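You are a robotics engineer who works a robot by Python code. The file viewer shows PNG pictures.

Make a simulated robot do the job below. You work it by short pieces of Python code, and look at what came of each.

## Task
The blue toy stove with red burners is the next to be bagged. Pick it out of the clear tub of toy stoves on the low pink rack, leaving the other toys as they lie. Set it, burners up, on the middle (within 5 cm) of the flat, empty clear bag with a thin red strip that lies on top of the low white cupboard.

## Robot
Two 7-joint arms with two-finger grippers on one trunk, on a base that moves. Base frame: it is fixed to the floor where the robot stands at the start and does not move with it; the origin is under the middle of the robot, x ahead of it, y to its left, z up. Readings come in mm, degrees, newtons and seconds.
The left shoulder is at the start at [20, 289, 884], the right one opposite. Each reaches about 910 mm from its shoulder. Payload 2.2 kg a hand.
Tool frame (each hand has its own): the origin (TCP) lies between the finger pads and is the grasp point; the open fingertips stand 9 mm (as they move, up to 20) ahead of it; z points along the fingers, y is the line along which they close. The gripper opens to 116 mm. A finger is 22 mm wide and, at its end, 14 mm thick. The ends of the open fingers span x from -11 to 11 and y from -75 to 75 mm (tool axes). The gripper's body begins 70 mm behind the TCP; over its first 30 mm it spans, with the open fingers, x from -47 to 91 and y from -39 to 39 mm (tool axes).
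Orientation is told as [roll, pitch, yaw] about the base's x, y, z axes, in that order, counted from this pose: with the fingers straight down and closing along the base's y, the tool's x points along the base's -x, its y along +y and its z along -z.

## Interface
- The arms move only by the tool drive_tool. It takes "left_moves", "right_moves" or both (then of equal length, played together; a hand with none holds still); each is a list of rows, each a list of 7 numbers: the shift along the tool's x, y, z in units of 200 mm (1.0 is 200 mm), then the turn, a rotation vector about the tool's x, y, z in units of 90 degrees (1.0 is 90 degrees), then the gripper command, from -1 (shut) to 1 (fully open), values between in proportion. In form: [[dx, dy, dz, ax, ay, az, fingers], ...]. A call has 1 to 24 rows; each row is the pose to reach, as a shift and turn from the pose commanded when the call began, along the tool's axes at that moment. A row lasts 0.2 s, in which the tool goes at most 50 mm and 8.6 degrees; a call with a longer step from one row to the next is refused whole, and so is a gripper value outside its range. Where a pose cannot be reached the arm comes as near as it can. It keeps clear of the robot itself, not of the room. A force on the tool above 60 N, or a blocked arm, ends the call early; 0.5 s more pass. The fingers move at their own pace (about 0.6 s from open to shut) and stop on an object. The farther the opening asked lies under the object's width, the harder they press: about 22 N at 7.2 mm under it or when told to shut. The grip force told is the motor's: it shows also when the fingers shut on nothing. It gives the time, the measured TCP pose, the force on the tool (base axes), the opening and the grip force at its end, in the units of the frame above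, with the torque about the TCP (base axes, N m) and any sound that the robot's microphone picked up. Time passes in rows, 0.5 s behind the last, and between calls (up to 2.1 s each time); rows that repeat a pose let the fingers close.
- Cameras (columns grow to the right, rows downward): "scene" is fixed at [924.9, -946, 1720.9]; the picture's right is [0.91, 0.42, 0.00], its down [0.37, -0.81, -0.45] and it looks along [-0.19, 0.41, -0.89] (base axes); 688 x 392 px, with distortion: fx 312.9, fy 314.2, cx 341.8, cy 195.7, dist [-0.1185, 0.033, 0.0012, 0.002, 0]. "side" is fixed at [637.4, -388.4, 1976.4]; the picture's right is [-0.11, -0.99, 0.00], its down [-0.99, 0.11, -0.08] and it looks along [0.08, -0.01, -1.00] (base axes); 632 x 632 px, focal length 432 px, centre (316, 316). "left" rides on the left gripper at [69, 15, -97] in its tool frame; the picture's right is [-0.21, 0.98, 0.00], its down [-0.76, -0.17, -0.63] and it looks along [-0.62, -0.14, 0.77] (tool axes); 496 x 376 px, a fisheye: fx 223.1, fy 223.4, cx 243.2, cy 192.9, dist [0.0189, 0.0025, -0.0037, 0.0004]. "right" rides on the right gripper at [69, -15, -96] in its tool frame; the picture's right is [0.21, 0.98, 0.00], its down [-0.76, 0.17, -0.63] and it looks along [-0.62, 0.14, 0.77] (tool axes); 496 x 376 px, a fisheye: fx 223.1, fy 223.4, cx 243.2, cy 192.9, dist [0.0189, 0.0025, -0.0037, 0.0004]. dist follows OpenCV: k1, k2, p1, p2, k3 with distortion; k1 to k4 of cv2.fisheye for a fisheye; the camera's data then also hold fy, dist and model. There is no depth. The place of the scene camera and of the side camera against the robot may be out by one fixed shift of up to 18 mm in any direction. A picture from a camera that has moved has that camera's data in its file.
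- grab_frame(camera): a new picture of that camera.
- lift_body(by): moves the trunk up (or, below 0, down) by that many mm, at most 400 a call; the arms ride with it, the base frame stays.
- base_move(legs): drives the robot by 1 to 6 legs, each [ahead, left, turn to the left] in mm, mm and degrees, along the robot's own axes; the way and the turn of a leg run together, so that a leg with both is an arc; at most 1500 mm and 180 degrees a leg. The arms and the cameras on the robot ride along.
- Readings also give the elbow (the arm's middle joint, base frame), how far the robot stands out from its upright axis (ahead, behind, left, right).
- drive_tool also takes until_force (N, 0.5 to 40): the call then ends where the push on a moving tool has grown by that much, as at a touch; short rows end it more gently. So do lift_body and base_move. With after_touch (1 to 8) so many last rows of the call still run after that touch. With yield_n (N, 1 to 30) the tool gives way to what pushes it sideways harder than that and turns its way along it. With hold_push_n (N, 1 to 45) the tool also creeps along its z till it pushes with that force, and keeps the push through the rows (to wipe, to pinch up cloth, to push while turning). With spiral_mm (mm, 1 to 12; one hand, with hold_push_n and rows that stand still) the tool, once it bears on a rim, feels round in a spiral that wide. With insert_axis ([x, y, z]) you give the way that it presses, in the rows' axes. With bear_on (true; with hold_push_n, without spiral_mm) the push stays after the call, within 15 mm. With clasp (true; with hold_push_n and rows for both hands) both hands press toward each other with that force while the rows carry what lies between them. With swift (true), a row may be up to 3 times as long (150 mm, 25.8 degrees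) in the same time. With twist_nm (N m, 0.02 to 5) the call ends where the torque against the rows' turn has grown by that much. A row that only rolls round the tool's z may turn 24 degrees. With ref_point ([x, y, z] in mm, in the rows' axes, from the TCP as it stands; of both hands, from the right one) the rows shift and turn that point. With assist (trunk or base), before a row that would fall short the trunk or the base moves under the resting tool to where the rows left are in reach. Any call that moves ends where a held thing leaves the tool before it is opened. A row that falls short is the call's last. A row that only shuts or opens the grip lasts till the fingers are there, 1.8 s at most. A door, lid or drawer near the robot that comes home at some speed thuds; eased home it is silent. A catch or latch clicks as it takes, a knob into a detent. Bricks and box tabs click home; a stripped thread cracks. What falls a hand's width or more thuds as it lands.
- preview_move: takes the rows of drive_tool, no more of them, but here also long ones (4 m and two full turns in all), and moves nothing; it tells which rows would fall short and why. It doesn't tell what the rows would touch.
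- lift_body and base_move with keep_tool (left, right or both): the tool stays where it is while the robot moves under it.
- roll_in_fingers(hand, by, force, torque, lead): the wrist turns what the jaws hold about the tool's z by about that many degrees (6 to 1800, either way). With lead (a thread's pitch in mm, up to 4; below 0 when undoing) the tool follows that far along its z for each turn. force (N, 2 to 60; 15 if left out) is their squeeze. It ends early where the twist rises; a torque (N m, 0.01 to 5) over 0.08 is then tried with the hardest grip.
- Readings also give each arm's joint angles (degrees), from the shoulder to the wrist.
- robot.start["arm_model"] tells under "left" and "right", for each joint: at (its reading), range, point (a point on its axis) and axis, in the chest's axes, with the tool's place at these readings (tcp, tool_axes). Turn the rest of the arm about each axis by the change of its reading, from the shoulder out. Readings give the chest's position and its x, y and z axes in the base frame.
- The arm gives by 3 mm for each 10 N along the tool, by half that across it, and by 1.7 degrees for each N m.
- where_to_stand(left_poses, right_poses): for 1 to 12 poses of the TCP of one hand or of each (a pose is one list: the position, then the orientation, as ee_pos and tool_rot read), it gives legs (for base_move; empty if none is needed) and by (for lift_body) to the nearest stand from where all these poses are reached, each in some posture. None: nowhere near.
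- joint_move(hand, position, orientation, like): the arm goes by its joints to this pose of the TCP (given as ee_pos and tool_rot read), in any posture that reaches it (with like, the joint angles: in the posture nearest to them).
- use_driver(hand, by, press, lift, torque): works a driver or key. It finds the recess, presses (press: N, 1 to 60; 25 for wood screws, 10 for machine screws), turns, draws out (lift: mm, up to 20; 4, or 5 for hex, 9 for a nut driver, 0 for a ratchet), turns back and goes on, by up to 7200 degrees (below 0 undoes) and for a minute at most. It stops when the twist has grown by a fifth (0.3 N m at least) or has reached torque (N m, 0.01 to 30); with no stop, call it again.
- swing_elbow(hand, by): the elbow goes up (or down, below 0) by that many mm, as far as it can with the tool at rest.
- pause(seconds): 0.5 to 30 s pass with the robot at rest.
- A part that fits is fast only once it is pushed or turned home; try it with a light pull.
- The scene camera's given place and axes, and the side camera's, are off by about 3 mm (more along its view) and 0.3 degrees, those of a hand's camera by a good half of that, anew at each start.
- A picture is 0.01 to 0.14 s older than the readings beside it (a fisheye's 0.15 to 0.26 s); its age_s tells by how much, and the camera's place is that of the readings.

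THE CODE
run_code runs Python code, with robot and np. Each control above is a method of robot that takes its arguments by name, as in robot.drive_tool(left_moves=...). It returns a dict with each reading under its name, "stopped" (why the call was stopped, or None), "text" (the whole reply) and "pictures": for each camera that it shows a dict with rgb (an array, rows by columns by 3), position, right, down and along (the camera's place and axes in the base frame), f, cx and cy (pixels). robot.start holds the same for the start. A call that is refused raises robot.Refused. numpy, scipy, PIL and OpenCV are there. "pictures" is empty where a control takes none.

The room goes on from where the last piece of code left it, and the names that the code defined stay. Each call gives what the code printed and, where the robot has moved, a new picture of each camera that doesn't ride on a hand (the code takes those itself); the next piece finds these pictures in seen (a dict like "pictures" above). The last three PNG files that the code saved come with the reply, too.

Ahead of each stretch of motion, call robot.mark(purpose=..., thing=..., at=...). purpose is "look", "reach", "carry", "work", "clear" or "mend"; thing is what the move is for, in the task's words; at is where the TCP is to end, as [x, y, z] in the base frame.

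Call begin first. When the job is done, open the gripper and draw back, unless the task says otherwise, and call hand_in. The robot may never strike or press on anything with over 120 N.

Request:
begin()

```text
The code runs in /workdir/runs/start0.
time: 0.0
left_ee_pos: [310.8, 357.9, 519.5]
left_tool_rot: [0.0, 0.0, 0.0]
left_ft_force: [-1.1, 0.2, -0.3]
left_moment: [0.0, 0.02, -0.01]
left_width: 114.3
left_grasp_force: 0.0
left_joint angles: [125.2, 8.7, -8.8, 133.7, -13.7, 9.3, 1.4]
left_elbow: [330.6, 346.3, 1061.8]
right_ee_pos: [326.2, 16.2, 478.5]
right_tool_rot: [-0.1, 0.1, 0.1]
right_ft_force: [0.7, 0.2, 0.0]
right_moment: [0.03, 0.0, -0.01]
right_width: 114.4
right_grasp_force: 0.0
right_joint angles: [95.0, -3.4, 52.2, 105.6, 83.9, 52.0, -70.6]
right_elbow: [381.6, -241.0, 899.9]
trunk travel left (down, up): [-28.0, 462.0]
robot x, y, heading: [3.8, 0.1, 0.2]
stands out: [452.0, 274.0, 433.0, 353.0]
chest position: [3.8, 1.3, 882.3]
chest axes: [[1.0, 0.0, -0.0039], [0.0, 1.0, -0.0018], [0.0039, 0.0018, 1.0]]
at 0 s; pictures: scene, side
```

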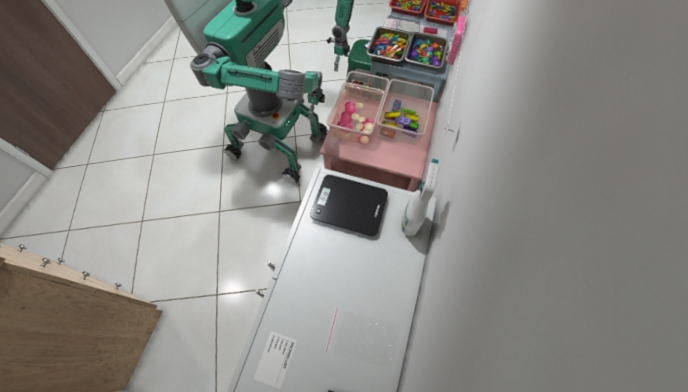

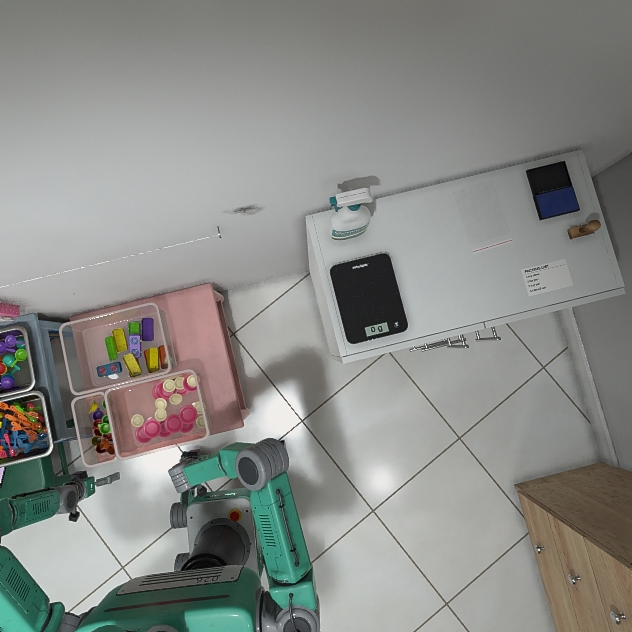

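```python
from PIL import Image
import cv2
print(robot.start.keys())
P=robot.start['pictures']
for k,v in P.items(): print(k,{a:b for a,b in v.items() if a!='rgb'})
def crop(pic,box,s,name):
    im=Image.fromarray(pic['rgb'] if isinstance(pic,dict) else pic).crop(box); im=im.resize((int(im.width*s),int(im.height*s)),Image.LANCZOS); im.save(name)
crop(P['side'],(50,280,250,480),5,'a.png')
crop(P['scene'],(310,50,460,200),6,'b.png')
crop(P['side'],(420,130,632,340),5,'c.png')
print(robot.start['arm_model'])
```

```text
dict_keys(['stopped', 'text', 'time', 'left_ee_pos', 'left_tool_rot', 'left_ft_force', 'left_moment', 'left_width', 'left_grasp_force', 'left_joint angles', 'left_elbow', 'right_ee_pos', 'right_tool_rot', 'right_ft_force', 'right_moment', 'right_width', 'right_grasp_force', 'right_joint angles', 'right_elbow', 'trunk travel left (down, up)', 'robot x, y, heading', 'stands out', 'chest position', 'chest axes', 'pictures', 'arm_model'])
scene {'position': array([ 924.9, -946. , 1720.9]), 'right': array([0.9096, 0.4155, 0.    ]), 'down': array([ 0.3708, -0.8119, -0.451 ]), 'along': array([-0.1874,  0.4102, -0.8925]), 'f': 312.9, 'cx': 341.8, 'cy': 195.7, 'fy': 314.2, 'dist': array([-0.1185,  0.033 ,  0.0012,  0.002 ,  0.    ]), 'model': 'radial', 'age_s': 0.034}
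right {'position': array([258. ,   2.7, 574. ]), 'right': array([-2.142e-01,  9.767e-01,  2.000e-04]), 'down': array([0.7573, 0.166 , 0.6316]), 'along': array([ 0.6169,  0.1355, -0.7753]), 'f': 223.1, 'cx': 243.2, 'cy': 192.9, 'fy': 223.4, 'dist': array([ 0.0189,  0.0025, -0.0037,  0.0004]), 'model': 'fisheye', 'age_s': 0.18}
left {'position': array([240.2, 373.1, 616.7]), 'right': array([2.146e-01, 9.767e-01, 1.000e-04]), 'down': array([ 0.757 , -0.1664,  0.632 ]), 'along': array([ 0.6173, -0.1355, -0.775 ]), 'f': 223.1, 'cx': 243.2, 'cy': 192.9, 'fy': 223.4, 'dist': array([ 0.0189,  0.0025, -0.0037,  0.0004]), 'model': 'fisheye', 'age_s': 0.215}
side {'position': array([ 637.4, -388.4, 1976.4]), 'right': array([-0.114 , -0.9935,  0.    ]), 'down': array([-0.99  ,  0.1136, -0.0833]), 'along': array([ 0.0828, -0.0095, -0.9965]), 'f': 432.2, 'cx': 316.0, 'cy': 316.0, 'age_s': 0.044}
{'left': {'at': [125.25, 8.68, -8.78, 133.72, -13.68, 9.34, 1.39], 'range': [[-66.0, 170.0], [-23.0, 147.0], [-147.0, 147.0], [2.0, 144.0], [-164.0, 164.0], [-115.0, 115.0], [-172.0, 172.0]], 'point': [[16.5, 214.0, 1.5], [16.5, 287.0, 1.6], [104.4, 303.3, 64.3], [326.9, 346.3, 185.0], [340.4, 353.7, 74.1], [304.9, 355.2, -151.6], [305.2, 355.3, -206.6]], 'axis': [[0.0, -1.0, -0.0018], [-0.5803, -0.0015, 0.8144], [-0.8051, -0.1498, -0.574], [-0.21, 0.9769, 0.0395], [0.1555, -0.0065, 0.9878], [-0.0242, -0.9997, -0.0028], [-0.0068, -0.0026, 1.0]], 'slides': [False, False, False, False, False, False, False], 'tcp': [306.3, 355.7, -359.3], 'tool_axes': [[-1.0, 0.0, -0.0068], [0.0, 1.0, 0.0026], [0.0068, 0.0026, -1.0]]}, 'right': {'at': [95.05, -3.42, 52.17, 105.57, 83.92, 51.98, -70.6], 'range': [[-66.0, 170.0], [-23.0, 147.0], [-147.0, 147.0], [2.0, 144.0], [-164.0, 164.0], [-115.0, 115.0], [-172.0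, 172.0]], 'point': [[16.5, -217.2, 0.7], [16.5, -290.2, 0.6], [125.1, -283.7, 10.6], [378.6, -243.8, 14.8], [381.0, -155.4, -53.8], [322.1, 14.8, -194.5], [322.5, 14.9, -249.5]], 'axis': [[0.0, -1.0, -0.0018], [0.0918, 0.0018, -0.9958], [0.994, 0.0595, 0.0918], [-0.109, 0.6108, 0.7842], [-0.2577, 0.7446, -0.6158], [-0.9431, -0.3324, -0.0073], [0.0068, 0.0027, -1.0]], 'slides': [False, False, False, False, False, False, False], 'tcp': [323.5, 15.3, -402.1], 'tool_axes': [[-1.0, -0.0003, -0.0068], [-0.0003, 1.0, 0.0027], [0.0068, 0.0027, -1.0]]}}
at 0 s; pictures: a.png, b.png, c.png
```

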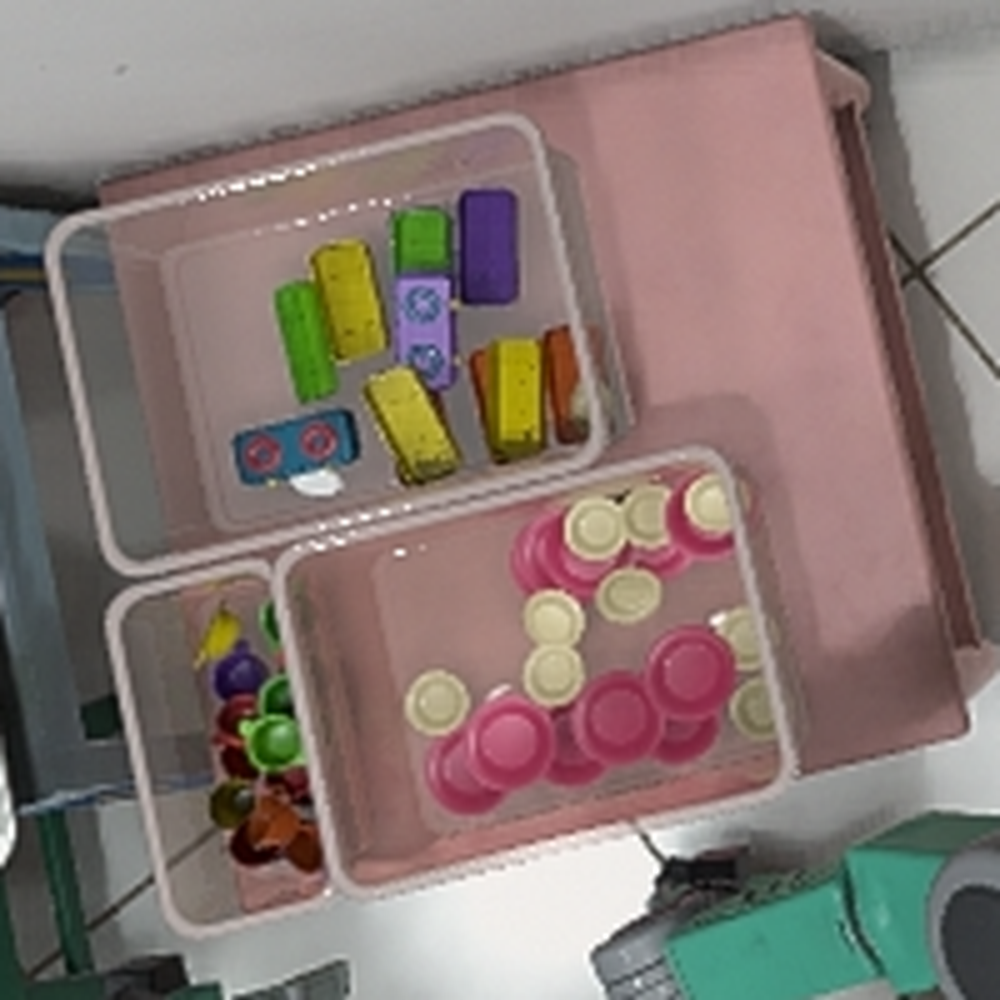

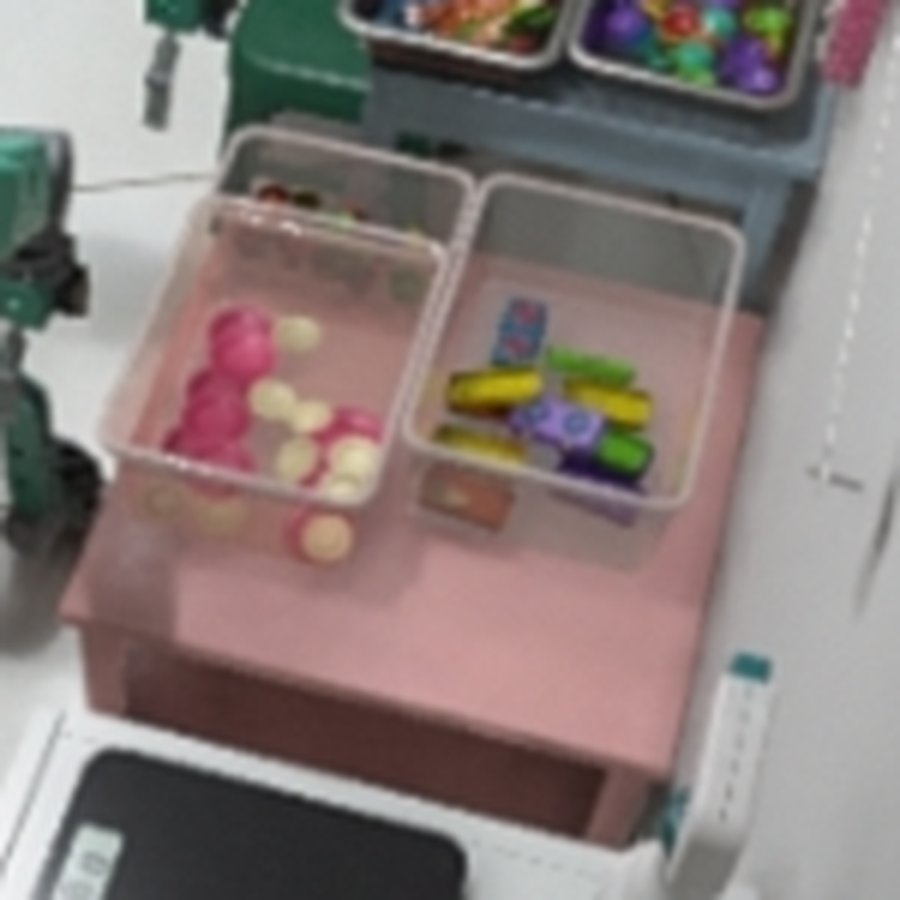

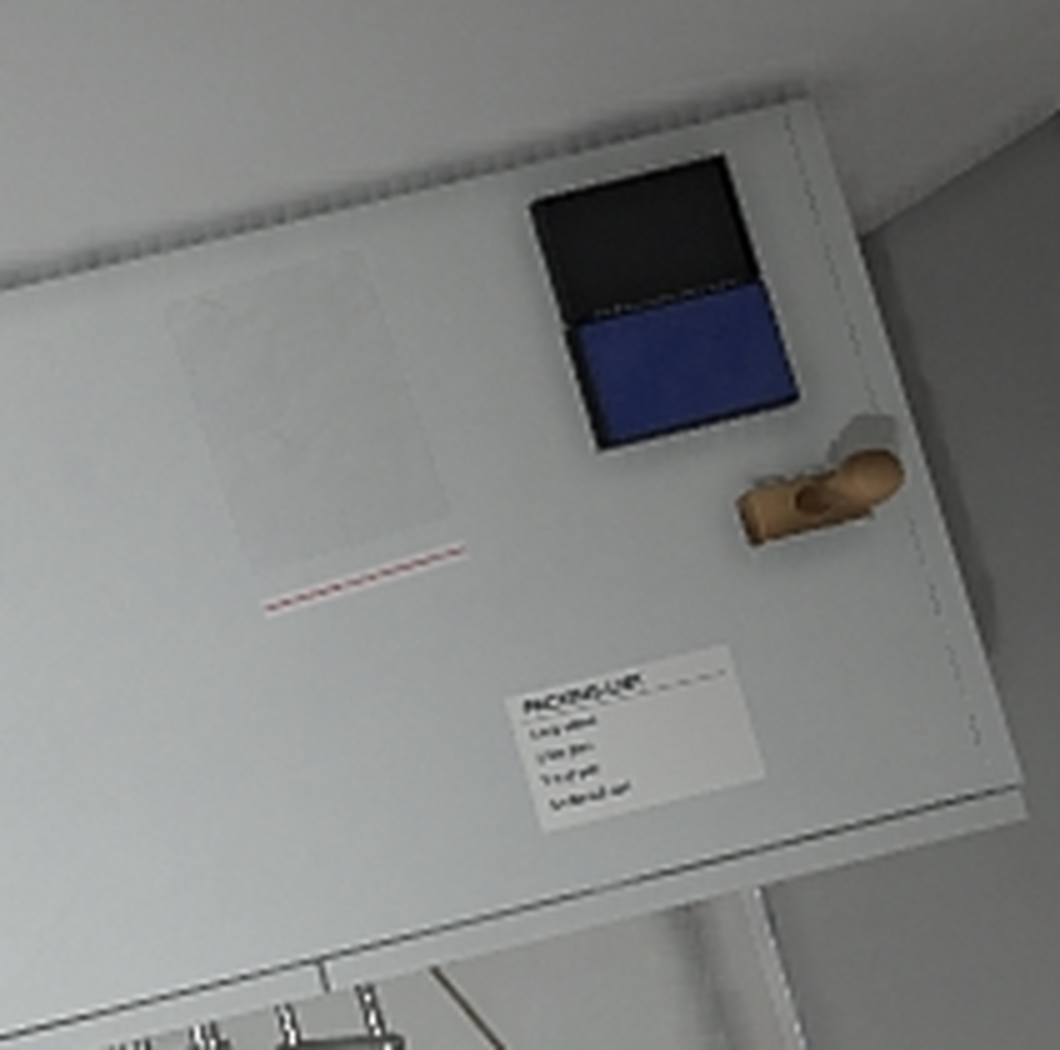

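```python
def ray(p,uv):
    uv=np.array(uv,float).reshape(1,1,2)
    K=np.array([[p['f'],0,p['cx']],[0,p.get('fy',p['f']),p['cy']],[0,0,1]])
    m=p.get('model')
    if m=='fisheye': n=cv2.fisheye.undistortPoints(uv,K,np.array(p['dist'],float))
    elif m=='radial': n=cv2.undistortPointsIter(uv,K,np.array(p['dist'],float),None,None,(3,100,1e-9))
    else: n=cv2.undistortPoints(uv,K,None)
    x,y=n.ravel()
    d=x*np.array(p['right'])+y*np.array(p['down'])+np.array(p['along'])
    return np.array(p['position'],float),d/np.linalg.norm(d)
def proj(p,X):
    X=np.atleast_2d(np.array(X,float))-p['position']
    c=np.stack([X@p['right'],X@p['down'],X@p['along']],1)
    K=np.array([[p['f'],0,p['cx']],[0,p.get('fy',p['f']),p['cy']],[0,0,1]])
    m=p.get('model')
    if m=='fisheye': return cv2.fisheye.projectPoints(c.reshape(-1,1,3),np.zeros(3),np.zeros(3),K,np.array(p['dist'],float))[0].reshape(-1,2)
    return cv2.projectPoints(c.reshape(-1,1,3),np.zeros(3),np.zeros(3),K,np.array(p['dist'],float) if m else None)[0].reshape(-1,2)
def tri(obs):
    A=np.zeros((3,3));b=np.zeros(3);R=[]
    for p,uv in obs:
        o,d=ray(p,uv);M=np.eye(3)-np.outer(d,d);A+=M;b+=M@o;R.append((o,M))
    X=np.linalg.solve(A,b)
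    return X.round(1),[round(float(np.linalg.norm(M@(X-o))),1) for o,M in R]
def atz(p,uv,z):
    o,d=ray(p,uv);return (o+d*(z-o[2])/d[2]).round(1)
sd,sc=P['side'],P['scene']
A=lambda x,y:(50+x/5-.5,280+y/5-.5)
B=lambda x,y:(310+x/6-.5,50+y/6-.5)
C=lambda x,y:(420+x/5-.5,130+y/5-.5)
for n,a,b in [('burnL',(262,453),(527,314)),('burnR',(319,439),(517,347)),('lilac1',(423,303),(577,425)),('lilac2',(426,360),(537,414)),
  ('rim far left',(55,225),(740,228)),('rim far right',(532,120),(686,500)),('rim near right',(603,455),(407,443)),('rim near left',(122,570),(483,180)),('rack corner near R',(969,733),(60,610)),('rack far R',(803,16),(670,768))]:
    print(n,tri([(sd,A(*a)),(sc,B(*b))]))
crop(sc,(230,150,460,392),4,'a.png')
crop(P['left'],(0,0,496,376),2,'b.png')
crop(P['right'],(0,0,496,376),2,'c.png')
```

```text
burnL (array([663.9, 450.6, 276.8]), [0.7, 0.7])
burnR (array([669.4, 407.2, 272.8]), [0.3, 0.3])
lilac1 (array([763.2, 302. , 310.8]), [0.0, 0.0])
lilac2 (array([720.7, 308.6, 298.6]), [0.9, 0.9])
rim far left (array([841.1, 520.9, 410.4]), [1.5, 1.5])
rim far right (array([885.1, 174.8, 406.6]), [5.3, 5.3])
rim near right (array([634.2, 151.7, 381.1]), [2.7, 2.7])
rim near left (array([585.7, 503.8, 382.9]), [3.5, 3.5])
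rack corner near R (array([385.9, -73.4, 262.4]), [1.7, 1.7])
rack far R (array([962.5,   1.9, 263.3]), [1.6, 1.6])
at 0 s; pictures: a.png, b.png, c.png
```

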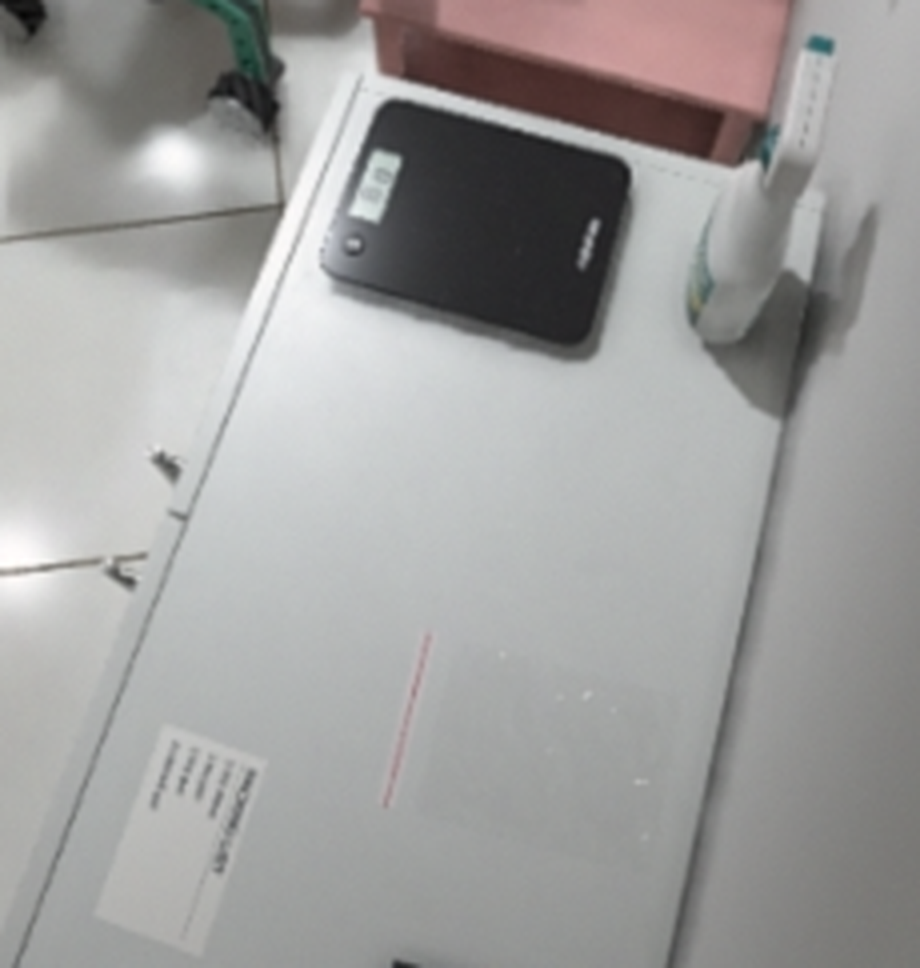

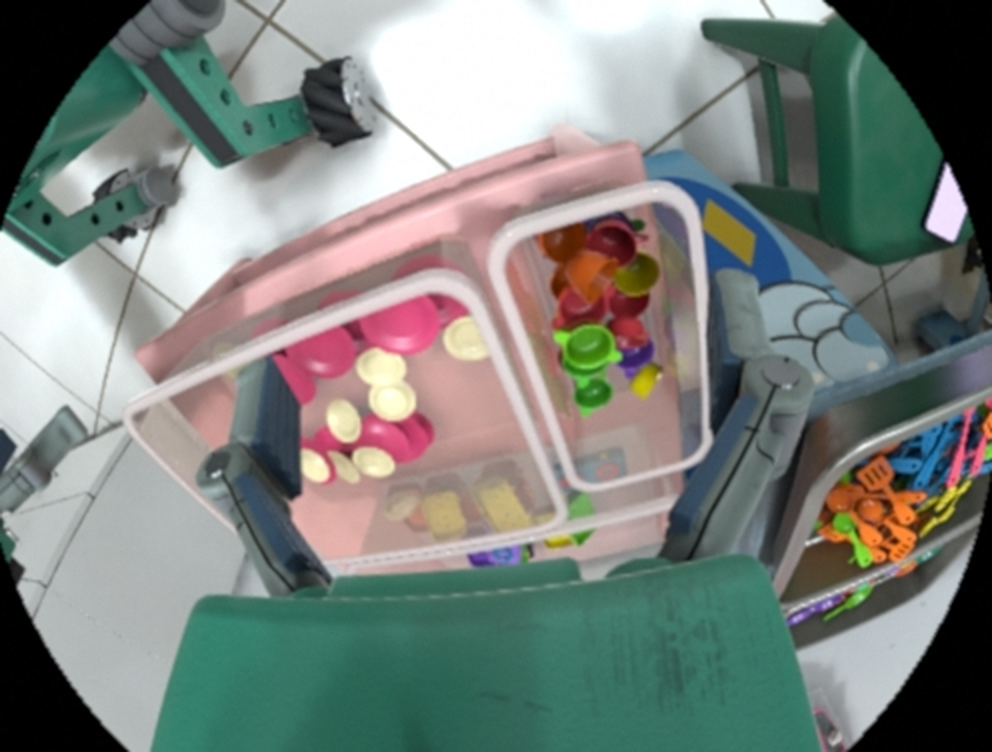

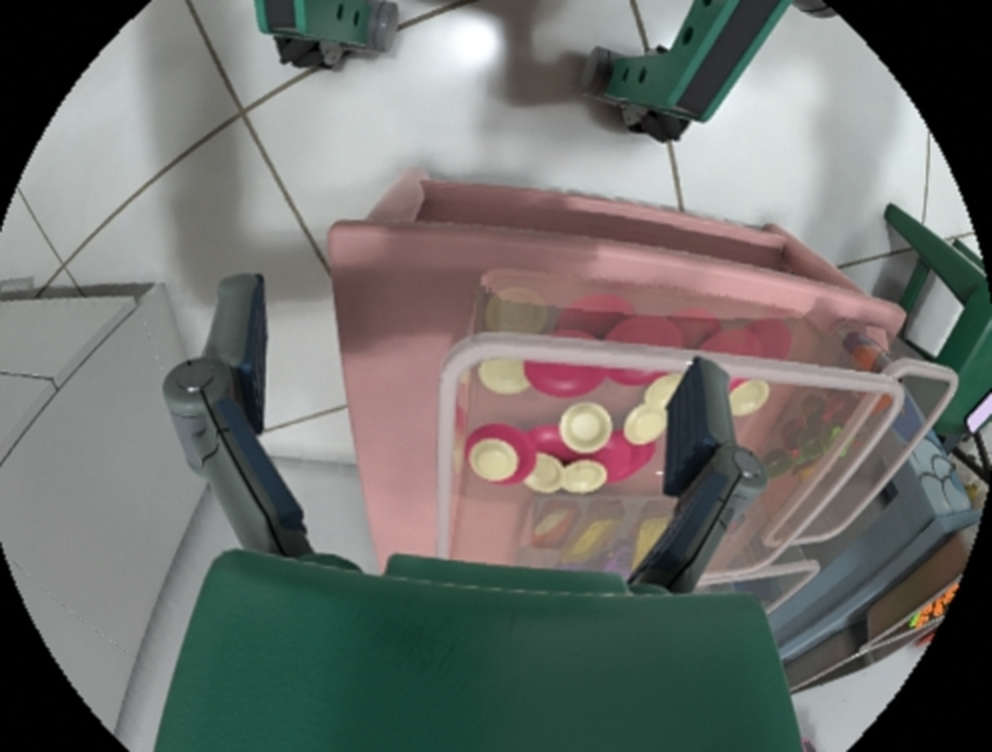

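```python
D=lambda x,y:(230+x/4-.5,150+y/4-.5)
for n,a,b in [('strip L',C(265,609),D(430,632)),('strip R',C(465,549),D(385,806)),('paper TL',C(505,697),D(267,759)),('paper BL',C(545,832),D(164,725)),('paper BR',C(766,775),D(96,914)),('paper TR',C(727,646),D(201,955)),
 ('cup near L',(344,362),D(345,72)),('cup far L',(306,215),D(822,195)),('spray nozzle',(332,201),D(820,42))]:
    print(n,tri([(sd,a),(sc,b)]))
def enh(pic,box,s,name,lo,hi):
    im=np.array(Image.fromarray(pic['rgb']).crop(box).convert('L')).astype(float)
    im=im-cv2.GaussianBlur(im,(0,0),15)
    im=np.clip((im-lo)/(hi-lo),0,1)*255
    Image.fromarray(im.astype(np.uint8)).resize((im.shape[1]*s,im.shape[0]*s),Image.BICUBIC).save(name)
enh(sd,(440,165,525,265),9,'a.png',-8,8)
enh(sc,(315,295,410,380),9,'b.png',-8,8)
crop(sd,(85,350,135,390),20,'c.png')
```

```text
strip L (array([ 864.9, -849.7,  800.2]), [0.8, 0.8])
strip R (array([ 885.6, -966.2,  797.9]), [0.2, 0.2])
paper TL (array([ 800.1, -973.3,  802.3]), [0.1, 0.1])
paper BL (array([ 724.1, -985.1,  799. ]), [0.5, 0.5])
paper BR (array([  741.4, -1109.7,   800.6]), [0.5, 0.5])
paper TR (array([  815.4, -1100.9,   798.8]), [0.9, 0.9])
cup near L (array([ 602.9, -460.5,  798.2]), [0.7, 0.7])
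cup far L (array([1016.8, -404.4,  803.3]), [1.0, 1.0])
spray nozzle (array([ 956.8, -459.4, 1068.8]), [0.9, 0.9])
at 0 s; pictures: a.png, b.png, c.png
```

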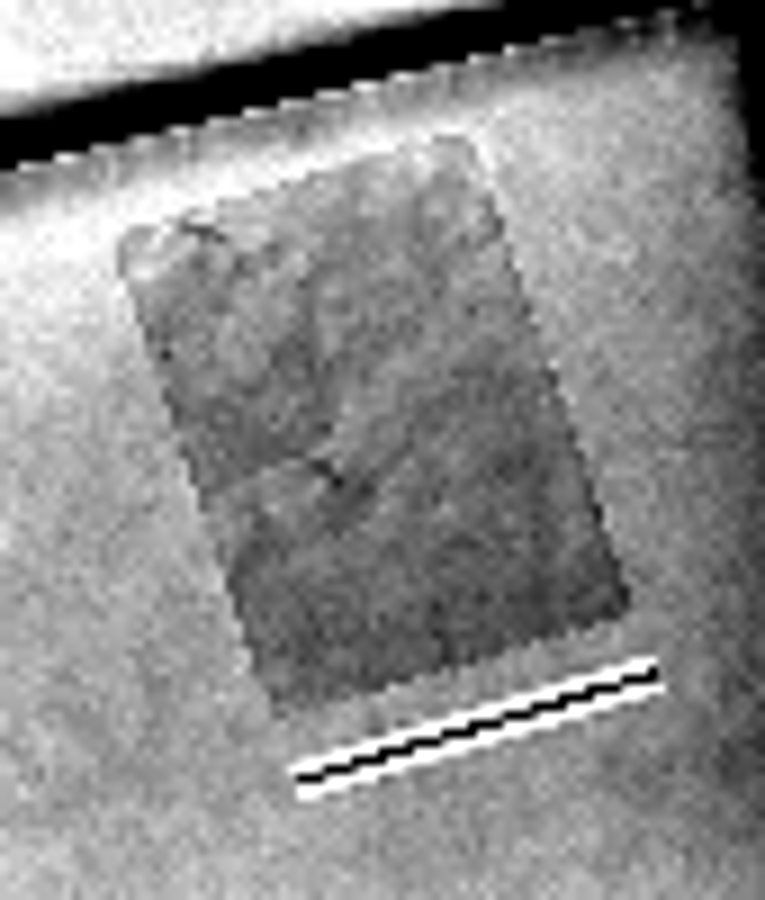

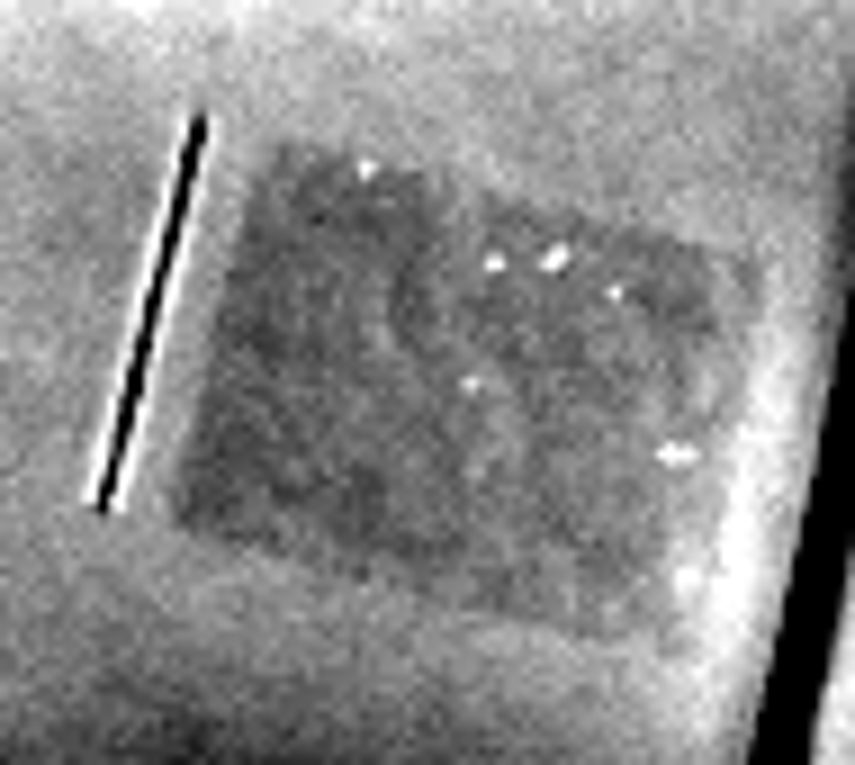

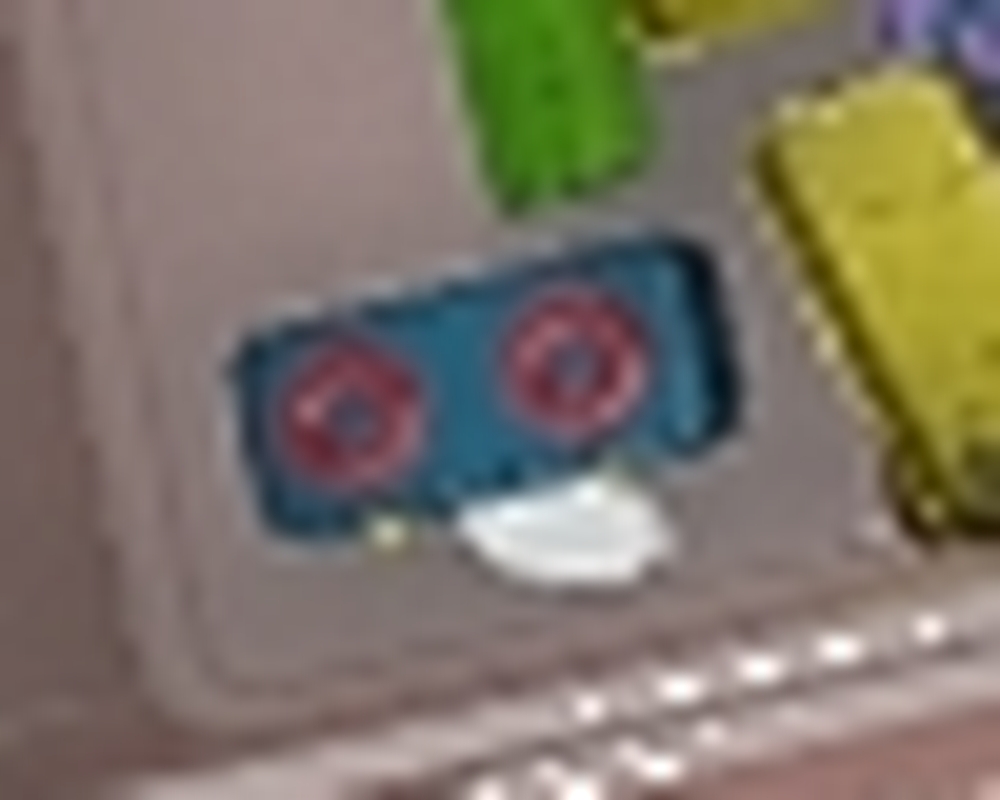

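```python
E=lambda x,y:(440+x/9-.5,165+y/9-.5)
F=lambda x,y:(315+x/9-.5,295+y/9-.5)
bag=[]
for a,b in [((115,238),(768,258)),((468,133),(690,662)),((632,612),(172,522)),((277,715),(275,140))]:
    X=tri([(sd,E(*a)),(sc,F(*b))]);print(X);bag.append(X[0])
print('bag body centre',np.mean(bag,0))
G=lambda x,y:(85+x/20-.5,350+y/20-.5)
for n,uv,z in [('st TL',(232,345),275),('st TR',(680,232),275),('st BR',(715,445),275),('st BL',(275,545),275),('green corner L',(505,215),270),('green corner R',(645,175),270),('floor edge near',(480,668),260),('floor edge near2',(850,585),260),('floor left',(130,400),260),('knob',(388,532),268),('yellow',(755,150),285),('yellow2',(900,500),275)]:
    print(n,atz(sd,G(*uv),z))
H=lambda x,y:(x/2-.5,y/2-.5)
print('wheel FL',atz(P['left'],H(360,110),60),atz(P['left'],H(340,145),60),atz(P['right'],H(660,138),60),'FR',atz(P['right'],H(310,68),60))
print('rack front L',tri([(P['left'],H(640,143)),(P['right'],H(905,305))]),'rack front R',tri([(P['left'],H(137,353)),(P['right'],H(330,222))]))
print('rack leg L',atz(P['left'],H(560,125),0),atz(P['right'],H(775,227),0),'leg R',atz(P['right'],H(415,170),0))
print('stool leg',atz(P['left'],H(705,28),0),atz(P['right'],H(890,207),0))
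for yaw in (97,):
  print(robot.where_to_stand(left_poses=[[667,432,270,0,0,yaw],[667,432,450,0,0,yaw]])['text'])
print(robot.where_to_stand(left_poses=[[960,-893,812,0,0,10],[960,-893,900,0,0,10]])['text'])
crop(sd,(0,400,340,632),3,'a.png')
crop(sc,(170,0,400,200),4,'b.png')
```

```text
(array([1041. , -817. ,  803.1]), [1.5, 1.5])
(array([1062.1, -932.9,  799.2]), [0.4, 0.4])
(array([ 906. , -960.9,  798.3]), [0.8, 0.8])
(array([ 887.4, -846.9,  798.3]), [1.8, 1.8])
bag body centre [ 974.125 -889.425  799.725]
st TL [678.9 472.8 275. ]
st TR [690.9 384.  275. ]
st BR [648.8 380.4 275. ]
st BL [639.2 467.2 275. ]
green corner L [698.3 420.2 270. ]
green corner R [702.9 392.3 270. ]
floor edge near [610.7 436.4 260. ]
floor edge near2 [618.5 362.8 260. ]
floor left [670.8 501.1 260. ]
knob [639.2 448.5 268. ]
yellow [704.7 363.8 285. ]
yellow2 [634.  345.3 275. ]
wheel FL [237.3 218.9  60. ] [271.5 181.2  60. ] [268.7 206.2  60. ] FR [ 271.4 -192.1   60. ]
rack front L (array([306.6, 482.9, 252.2]), [3.6, 3.6]) rack front R (array([382. , -92.1, 256.7]), [2.2, 2.2])
rack leg L [319.5 453.3   0. ] [324.1 455.3   0. ] leg R [389.4 -62.1   0. ]
stool leg [201.7 673.1   0. ] [197.9 671.5   0. ]
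legs: [[0.0, 225.0, 0.0], [0.0, 0.0, -60.0]]
by: 0.0
legs: [[300.0, -525.0, 0.0], [0.0, 0.0, -90.0]]
by: 0.0
at 0 s; pictures: scene, side, a.png, b.png
```

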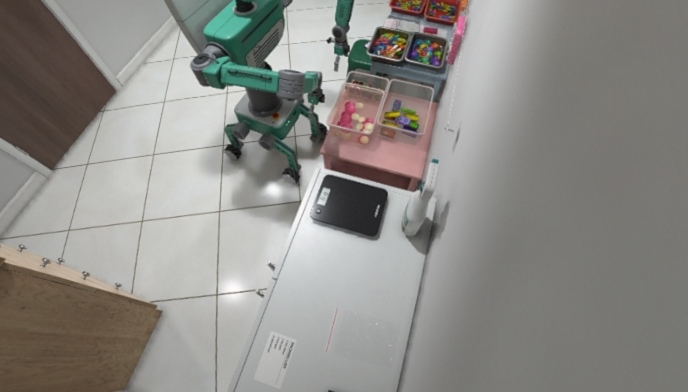

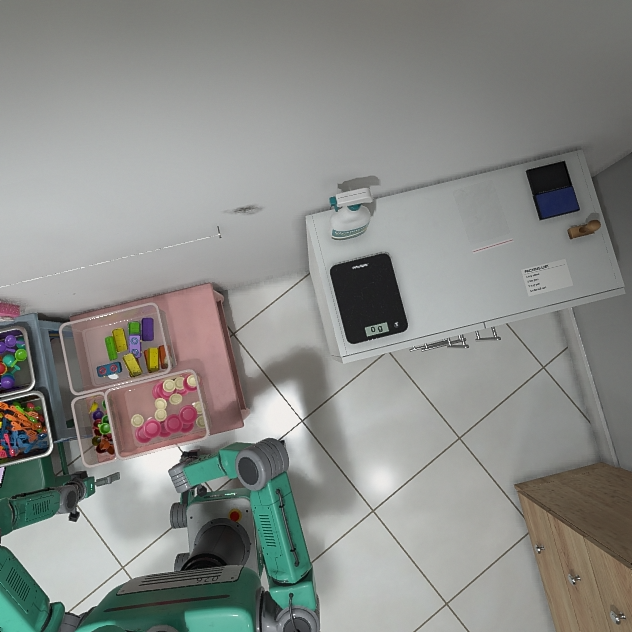

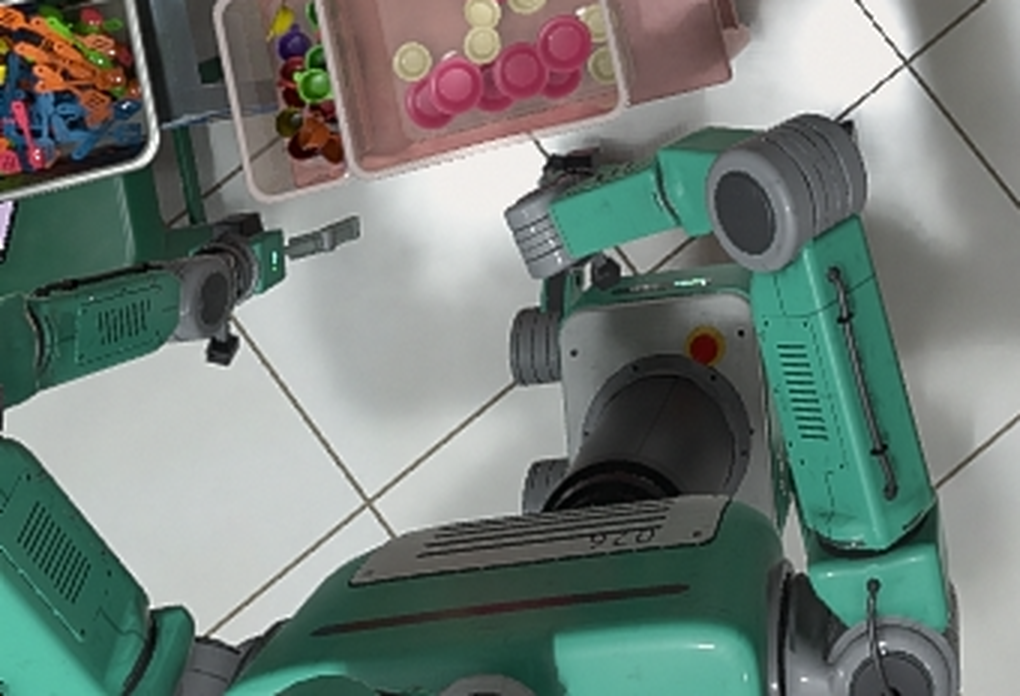

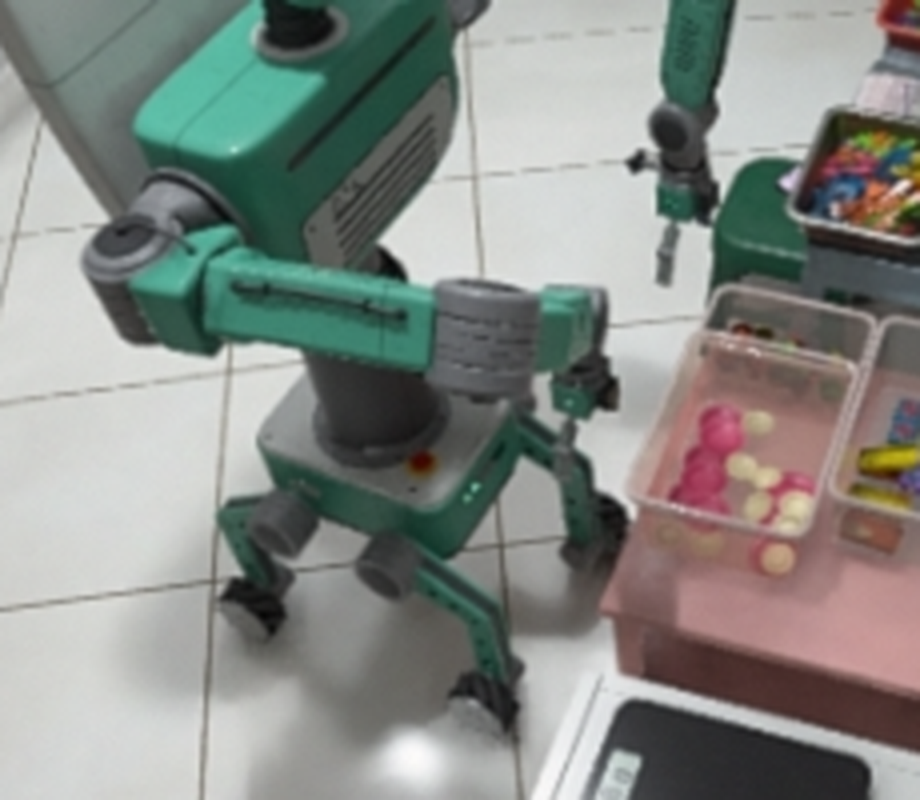

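```python
crop(sd,(470,420,632,632),5,'a.png')
crop(sc,(0,220,200,392),5,'b.png')
print('wood corner',tri([(sd,(515,485)),(sc,(162,311))]))
from scipy.spatial.transform import Rotation as Rot
from scipy.optimize import least_squares
AM=robot.start['arm_model']
R0=np.diag([-1.,1,-1])
def Rof(rpy): return Rot.from_euler('xyz',rpy,degrees=True).as_matrix()@R0
def rpyof(R): return Rot.from_matrix(R@R0.T).as_euler('xyz',degrees=True)
def fk(q,h='left'):
    m=AM[h];R=np.eye(3);t=np.zeros(3);pts=[]
    for i in range(7):
        a=np.array(m['axis'][i]);a/=np.linalg.norm(a);p=np.array(m['point'][i])
        pts.append(R@p+t)
        Ri=Rot.from_rotvec(a*np.radians(q[i]-m['at'][i])).as_matrix()
        t=R@(p-Ri@p)+t;R=R@Ri
    return R@np.array(m['tcp'])+t,R@np.array(m['tool_axes']).T,np.array(pts)
def ik(pos,R,base,q0,h='left'):
    bx,by,th,cz=base
    Rb=Rot.from_euler('z',th,degrees=True).as_matrix();c=np.array([bx,by,cz])
    p=Rb.T@(np.array(pos)-c);Rl=Rb.T@R
    lo,hi=np.array(AM[h]['range']).T
    def f(q):
        a,b,_=fk(q,h)
        return np.r_[a-p,300*Rot.from_matrix(b@Rl.T).as_rotvec(),0.02*(q-q0)]
    s=least_squares(f,np.clip(q0,lo+3.1,hi-3.1),bounds=(lo+3,hi-3))
    return s.x,np.linalg.norm(s.fun[:6]),fk(s.x,h)[2]@Rb.T+c
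q0=np.array(AM['left']['at'])
for base in [(-40,50,-45,882),(-20,100,-60,882),(20,100,-82,882)]:
    q=q0
    for pos in [(640,432,520),(665,432,420),(665,432,268)]:
        q,e,pts=ik(pos,Rof([0,0,97]),base,q);print(base,pos,q.round(),round(e,1),pts[3].round())
```

```text
wood corner (array([  -50.5, -1203.9,   -15.9]), [3.3, 3.3])
(-40, 50, -45, 882) (640, 432, 520) [132.  49. -48.  93.  28. -26.  53.] 0.0 [ 505.  321. 1017.]
(-40, 50, -45, 882) (665, 432, 420) [108.  56. -28.  78.  29. -26.  55.] 0.0 [528. 329. 918.]
(-40, 50, -45, 882) (665, 432, 268) [ 61.  52.   0.  48.  45. -32.  54.] 0.0 [507. 313. 749.]
(-20, 100, -60, 882) (640, 432, 520) [154.  57. -75. 105.  42. -20.  35.] 0.0 [ 557.  319. 1035.]
(-20, 100, -60, 882) (665, 432, 420) [139.  72. -58.  90.  35. -17.  43.] 0.0 [579. 344. 942.]
(-20, 100, -60, 882) (665, 432, 268) [167. 101. -67.  65. -35. -18.  97.] 0.1 [537. 413. 787.]
(20, 100, -82, 882) (640, 432, 520) [100.  79. -73. 104.  95. -63.  -5.] 0.0 [672. 134. 882.]
(20, 100, -82, 882) (665, 432, 420) [108.  89. -64.  90.  90. -45.  -0.] 0.0 [665. 191. 864.]
(20, 100, -82, 882) (665, 432, 268) [133. 110. -68.  65.  70. -27.  13.] 0.0 [620. 273. 770.]
at 0 s; pictures: a.png, b.png
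```

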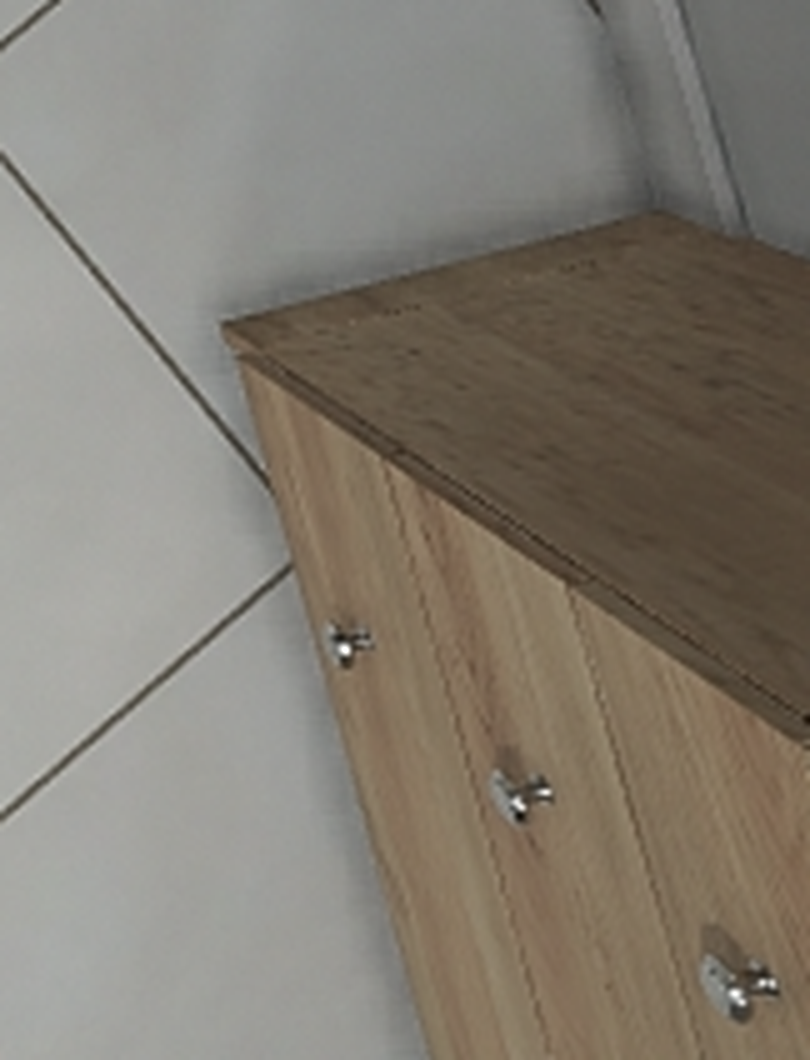

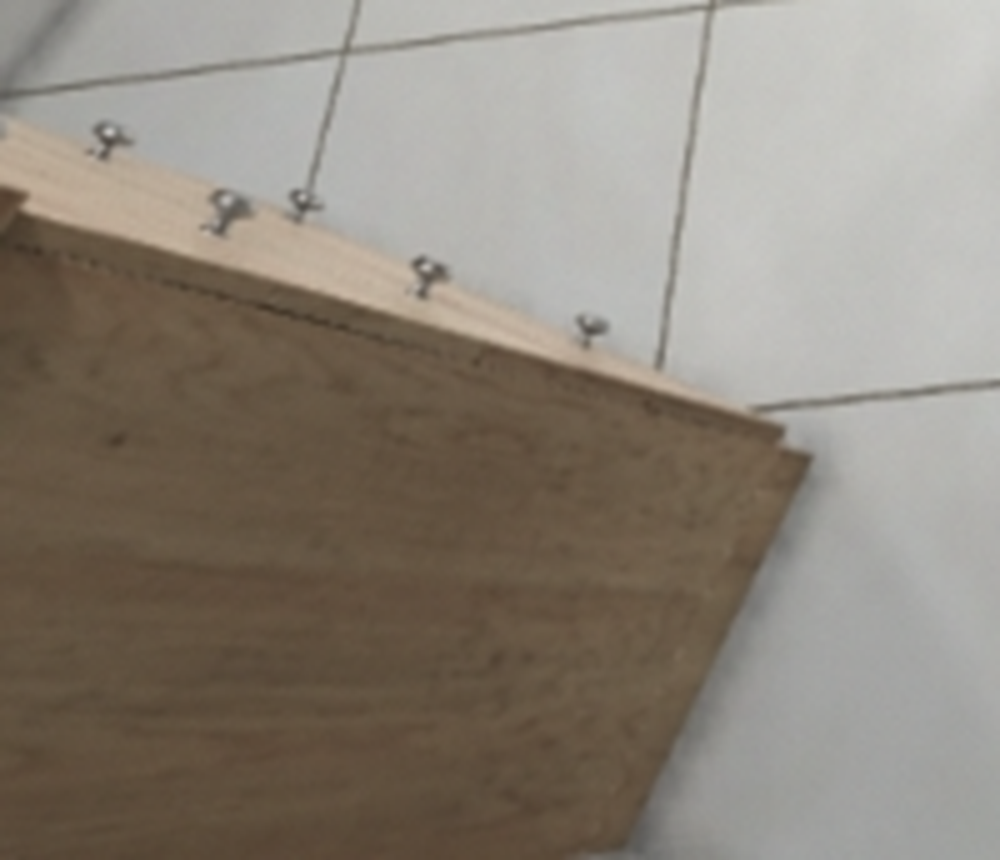

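```python
def topview(p,z,x0,x1,y0,y1,s):
    xs=np.arange(x1,x0,-s);ys=np.arange(y1,y0,-s)
    X,Y=np.meshgrid(xs,ys,indexing='ij')
    uv=proj(p,np.stack([X.ravel(),Y.ravel(),np.full(X.size,z)],1)).astype(np.float32).reshape(*X.shape,2)
    im=cv2.remap(np.ascontiguousarray(p['rgb']),uv[...,0],uv[...,1],cv2.INTER_CUBIC)
    return im,(lambda x,y:(int(round((y1-y)/s)),int(round((x1-x)/s))))
im,T=topview(sc,0,-1000,1200,-1500,1000,3)
def foot(b,col):
    Rb=Rot.from_euler('z',b[2],degrees=True).as_matrix()[:2,:2]
    pts=[T(*(Rb@np.array(c)+b[:2])) for c in [(274,225),(274,-225),(-274,-225),(-274,225)]]
    cv2.polylines(im,[np.array(pts)],True,col,1)
foot((0,0,0),(255,0,0));foot((-35,75,-45),(0,0,255));foot((250,-600,-65),(255,0,255))
cv2.polylines(im,[np.array([T(306,483),T(382,-92),T(962,-10),T(886,565)])],True,(255,255,0),1)
cv2.polylines(im,[np.array([T(1017,-404),T(603,-460),T(710,-1270),T(1124,-1214)])],True,(255,255,0),1)
Image.fromarray(im).save('a.png')
```

```text
at 0 s; pictures: a.png
```

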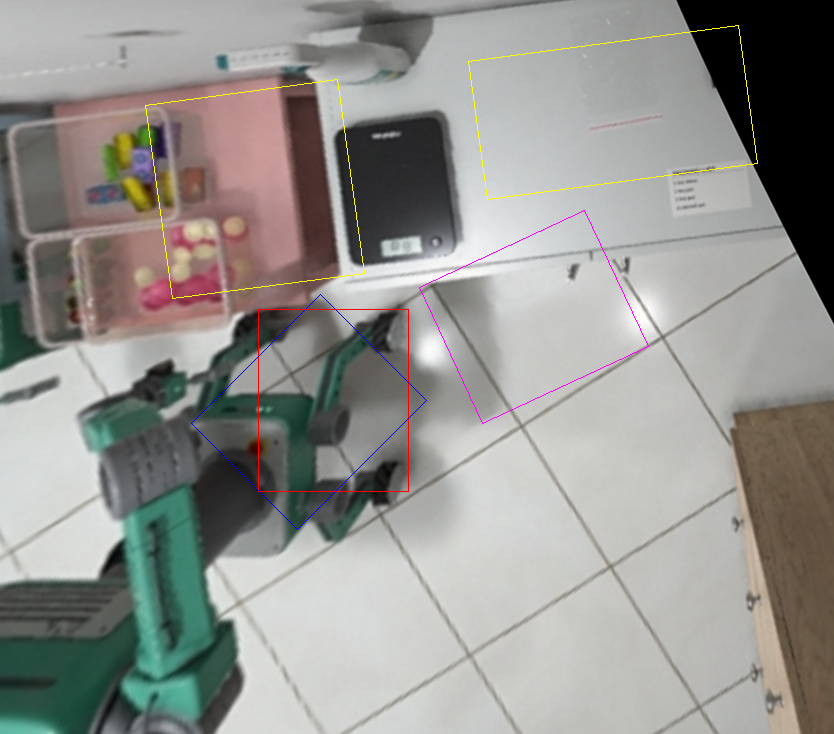

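```python
def show(r,h='left'):
    print({k:r[k] for k in ['stopped','time',h+'_ee_pos',h+'_tool_rot',h+'_ft_force',h+'_moment',h+'_width',h+'_grasp_force',h+'_joint angles',h+'_elbow','robot x, y, heading','chest position'] if k in r})
robot.mark(purpose='reach',thing='blue toy stove with red burners',at=[435,110,520])
r=robot.base_move(legs=[[-67,58,-45]]);print(r['text'])
```

```text
time: 2.4
left_ee_pos: [432.8, 111.0, 520.4]
left_tool_rot: [-0.1, 0.2, -44.9]
left_ft_force: [-0.2, 0.3, -0.1]
left_moment: [0.01, 0.02, -0.03]
left_width: 114.3
left_grasp_force: 0.1
left_joint angles: [125.3, 8.7, -8.8, 133.7, -13.7, 9.2, 1.4]
left_elbow: [442.3, 91.6, 1066.4]
right_ee_pos: [204.7, -142.6, 477.9]
right_tool_rot: [-0.1, 0.1, -45.0]
right_ft_force: [-0.4, 0.5, -0.3]
right_moment: [0.01, -0.04, 0.01]
right_width: 114.4
right_grasp_force: 0.1
right_joint angles: [95.0, -3.4, 52.2, 105.5, 83.9, 52.0, -70.6]
right_elbow: [61.1, -366.5, 897.6]
trunk travel left (down, up): [-28.0, 462.0]
robot x, y, heading: [-38.7, 78.9, -45.0]
stands out: [452.0, 303.0, 433.0, 353.0]
chest position: [-34.6, 76.8, 883.8]
chest axes: [[0.7081, -0.7061, -0.0042], [0.7061, 0.7081, -0.0019], [0.0043, -0.0016, 1.0]]
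at 2 s; pictures: scene, side
```

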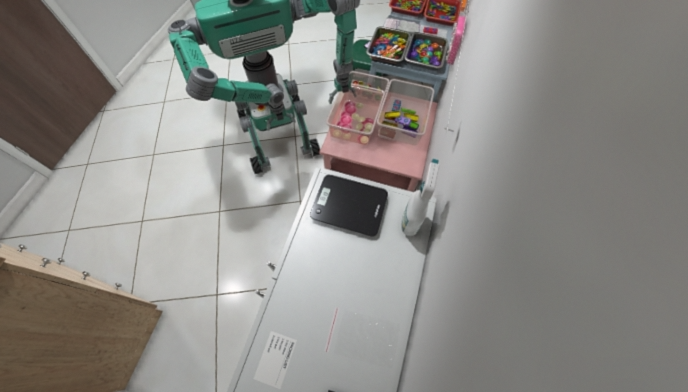

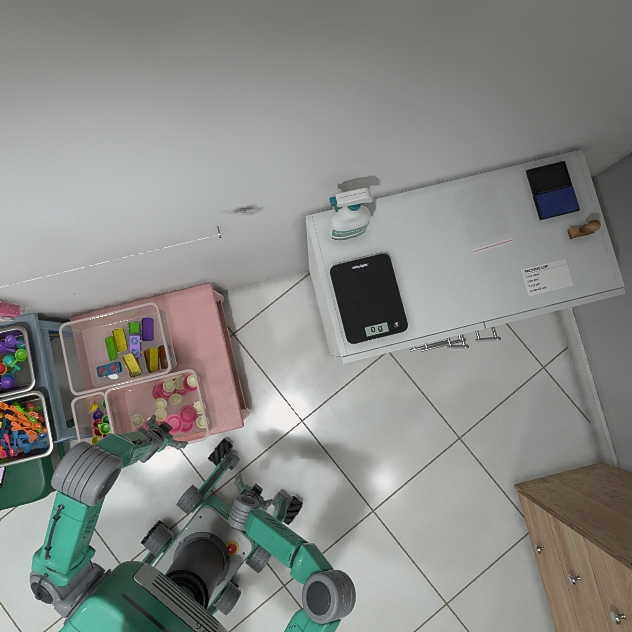

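```python
from scipy.spatial.transform import Slerp
g_of=lambda w:float(np.clip(w/116*2-1,-1,1))
cmd={'p':np.array(r['left_ee_pos'],float),'R':Rof(r['left_tool_rot']),'g':1.0}
def row(p,R,g):
    return [*map(float,cmd['R'].T@(np.array(p)-cmd['p'])/200),*map(float,Rot.from_matrix(cmd['R'].T@R).as_rotvec(degrees=True)/90),float(g)]
def line(p,R,g,n,zpow=1,ease=0.5):
    sl=Slerp([0,1],Rot.from_matrix([cmd['R'],R]));out=[]
    for i in range(1,n+1):
        t=i/n;s=(1-ease)*t+ease*(3*t*t-2*t**3);s=min(s,1)
        q=cmd['p']+(np.array(p)-cmd['p'])*np.array([s,s,s**zpow])
        out.append(row(q,sl(s).as_matrix(),cmd['g']+(g-cmd['g'])*min(1,t*1.25)))
    return out
Rg=Rof([0,0,97])
hov=np.array([662,430,445.])
rows=line(hov,Rg,g_of(68),22,zpow=2)
print(robot.preview_move(left_moves=rows+[row([664,430,350],Rg,0.1),row([664,430,268],Rg,0.1)])['text'])
print('tray corner',tri([(sd,(52,447)),(sc,(368,55))]))
```

```text
every row is in reach
tray corner (array([420.2, 534.3, 482.9]), [1.6, 1.6])
at 2 s; pictures: scene, side
```

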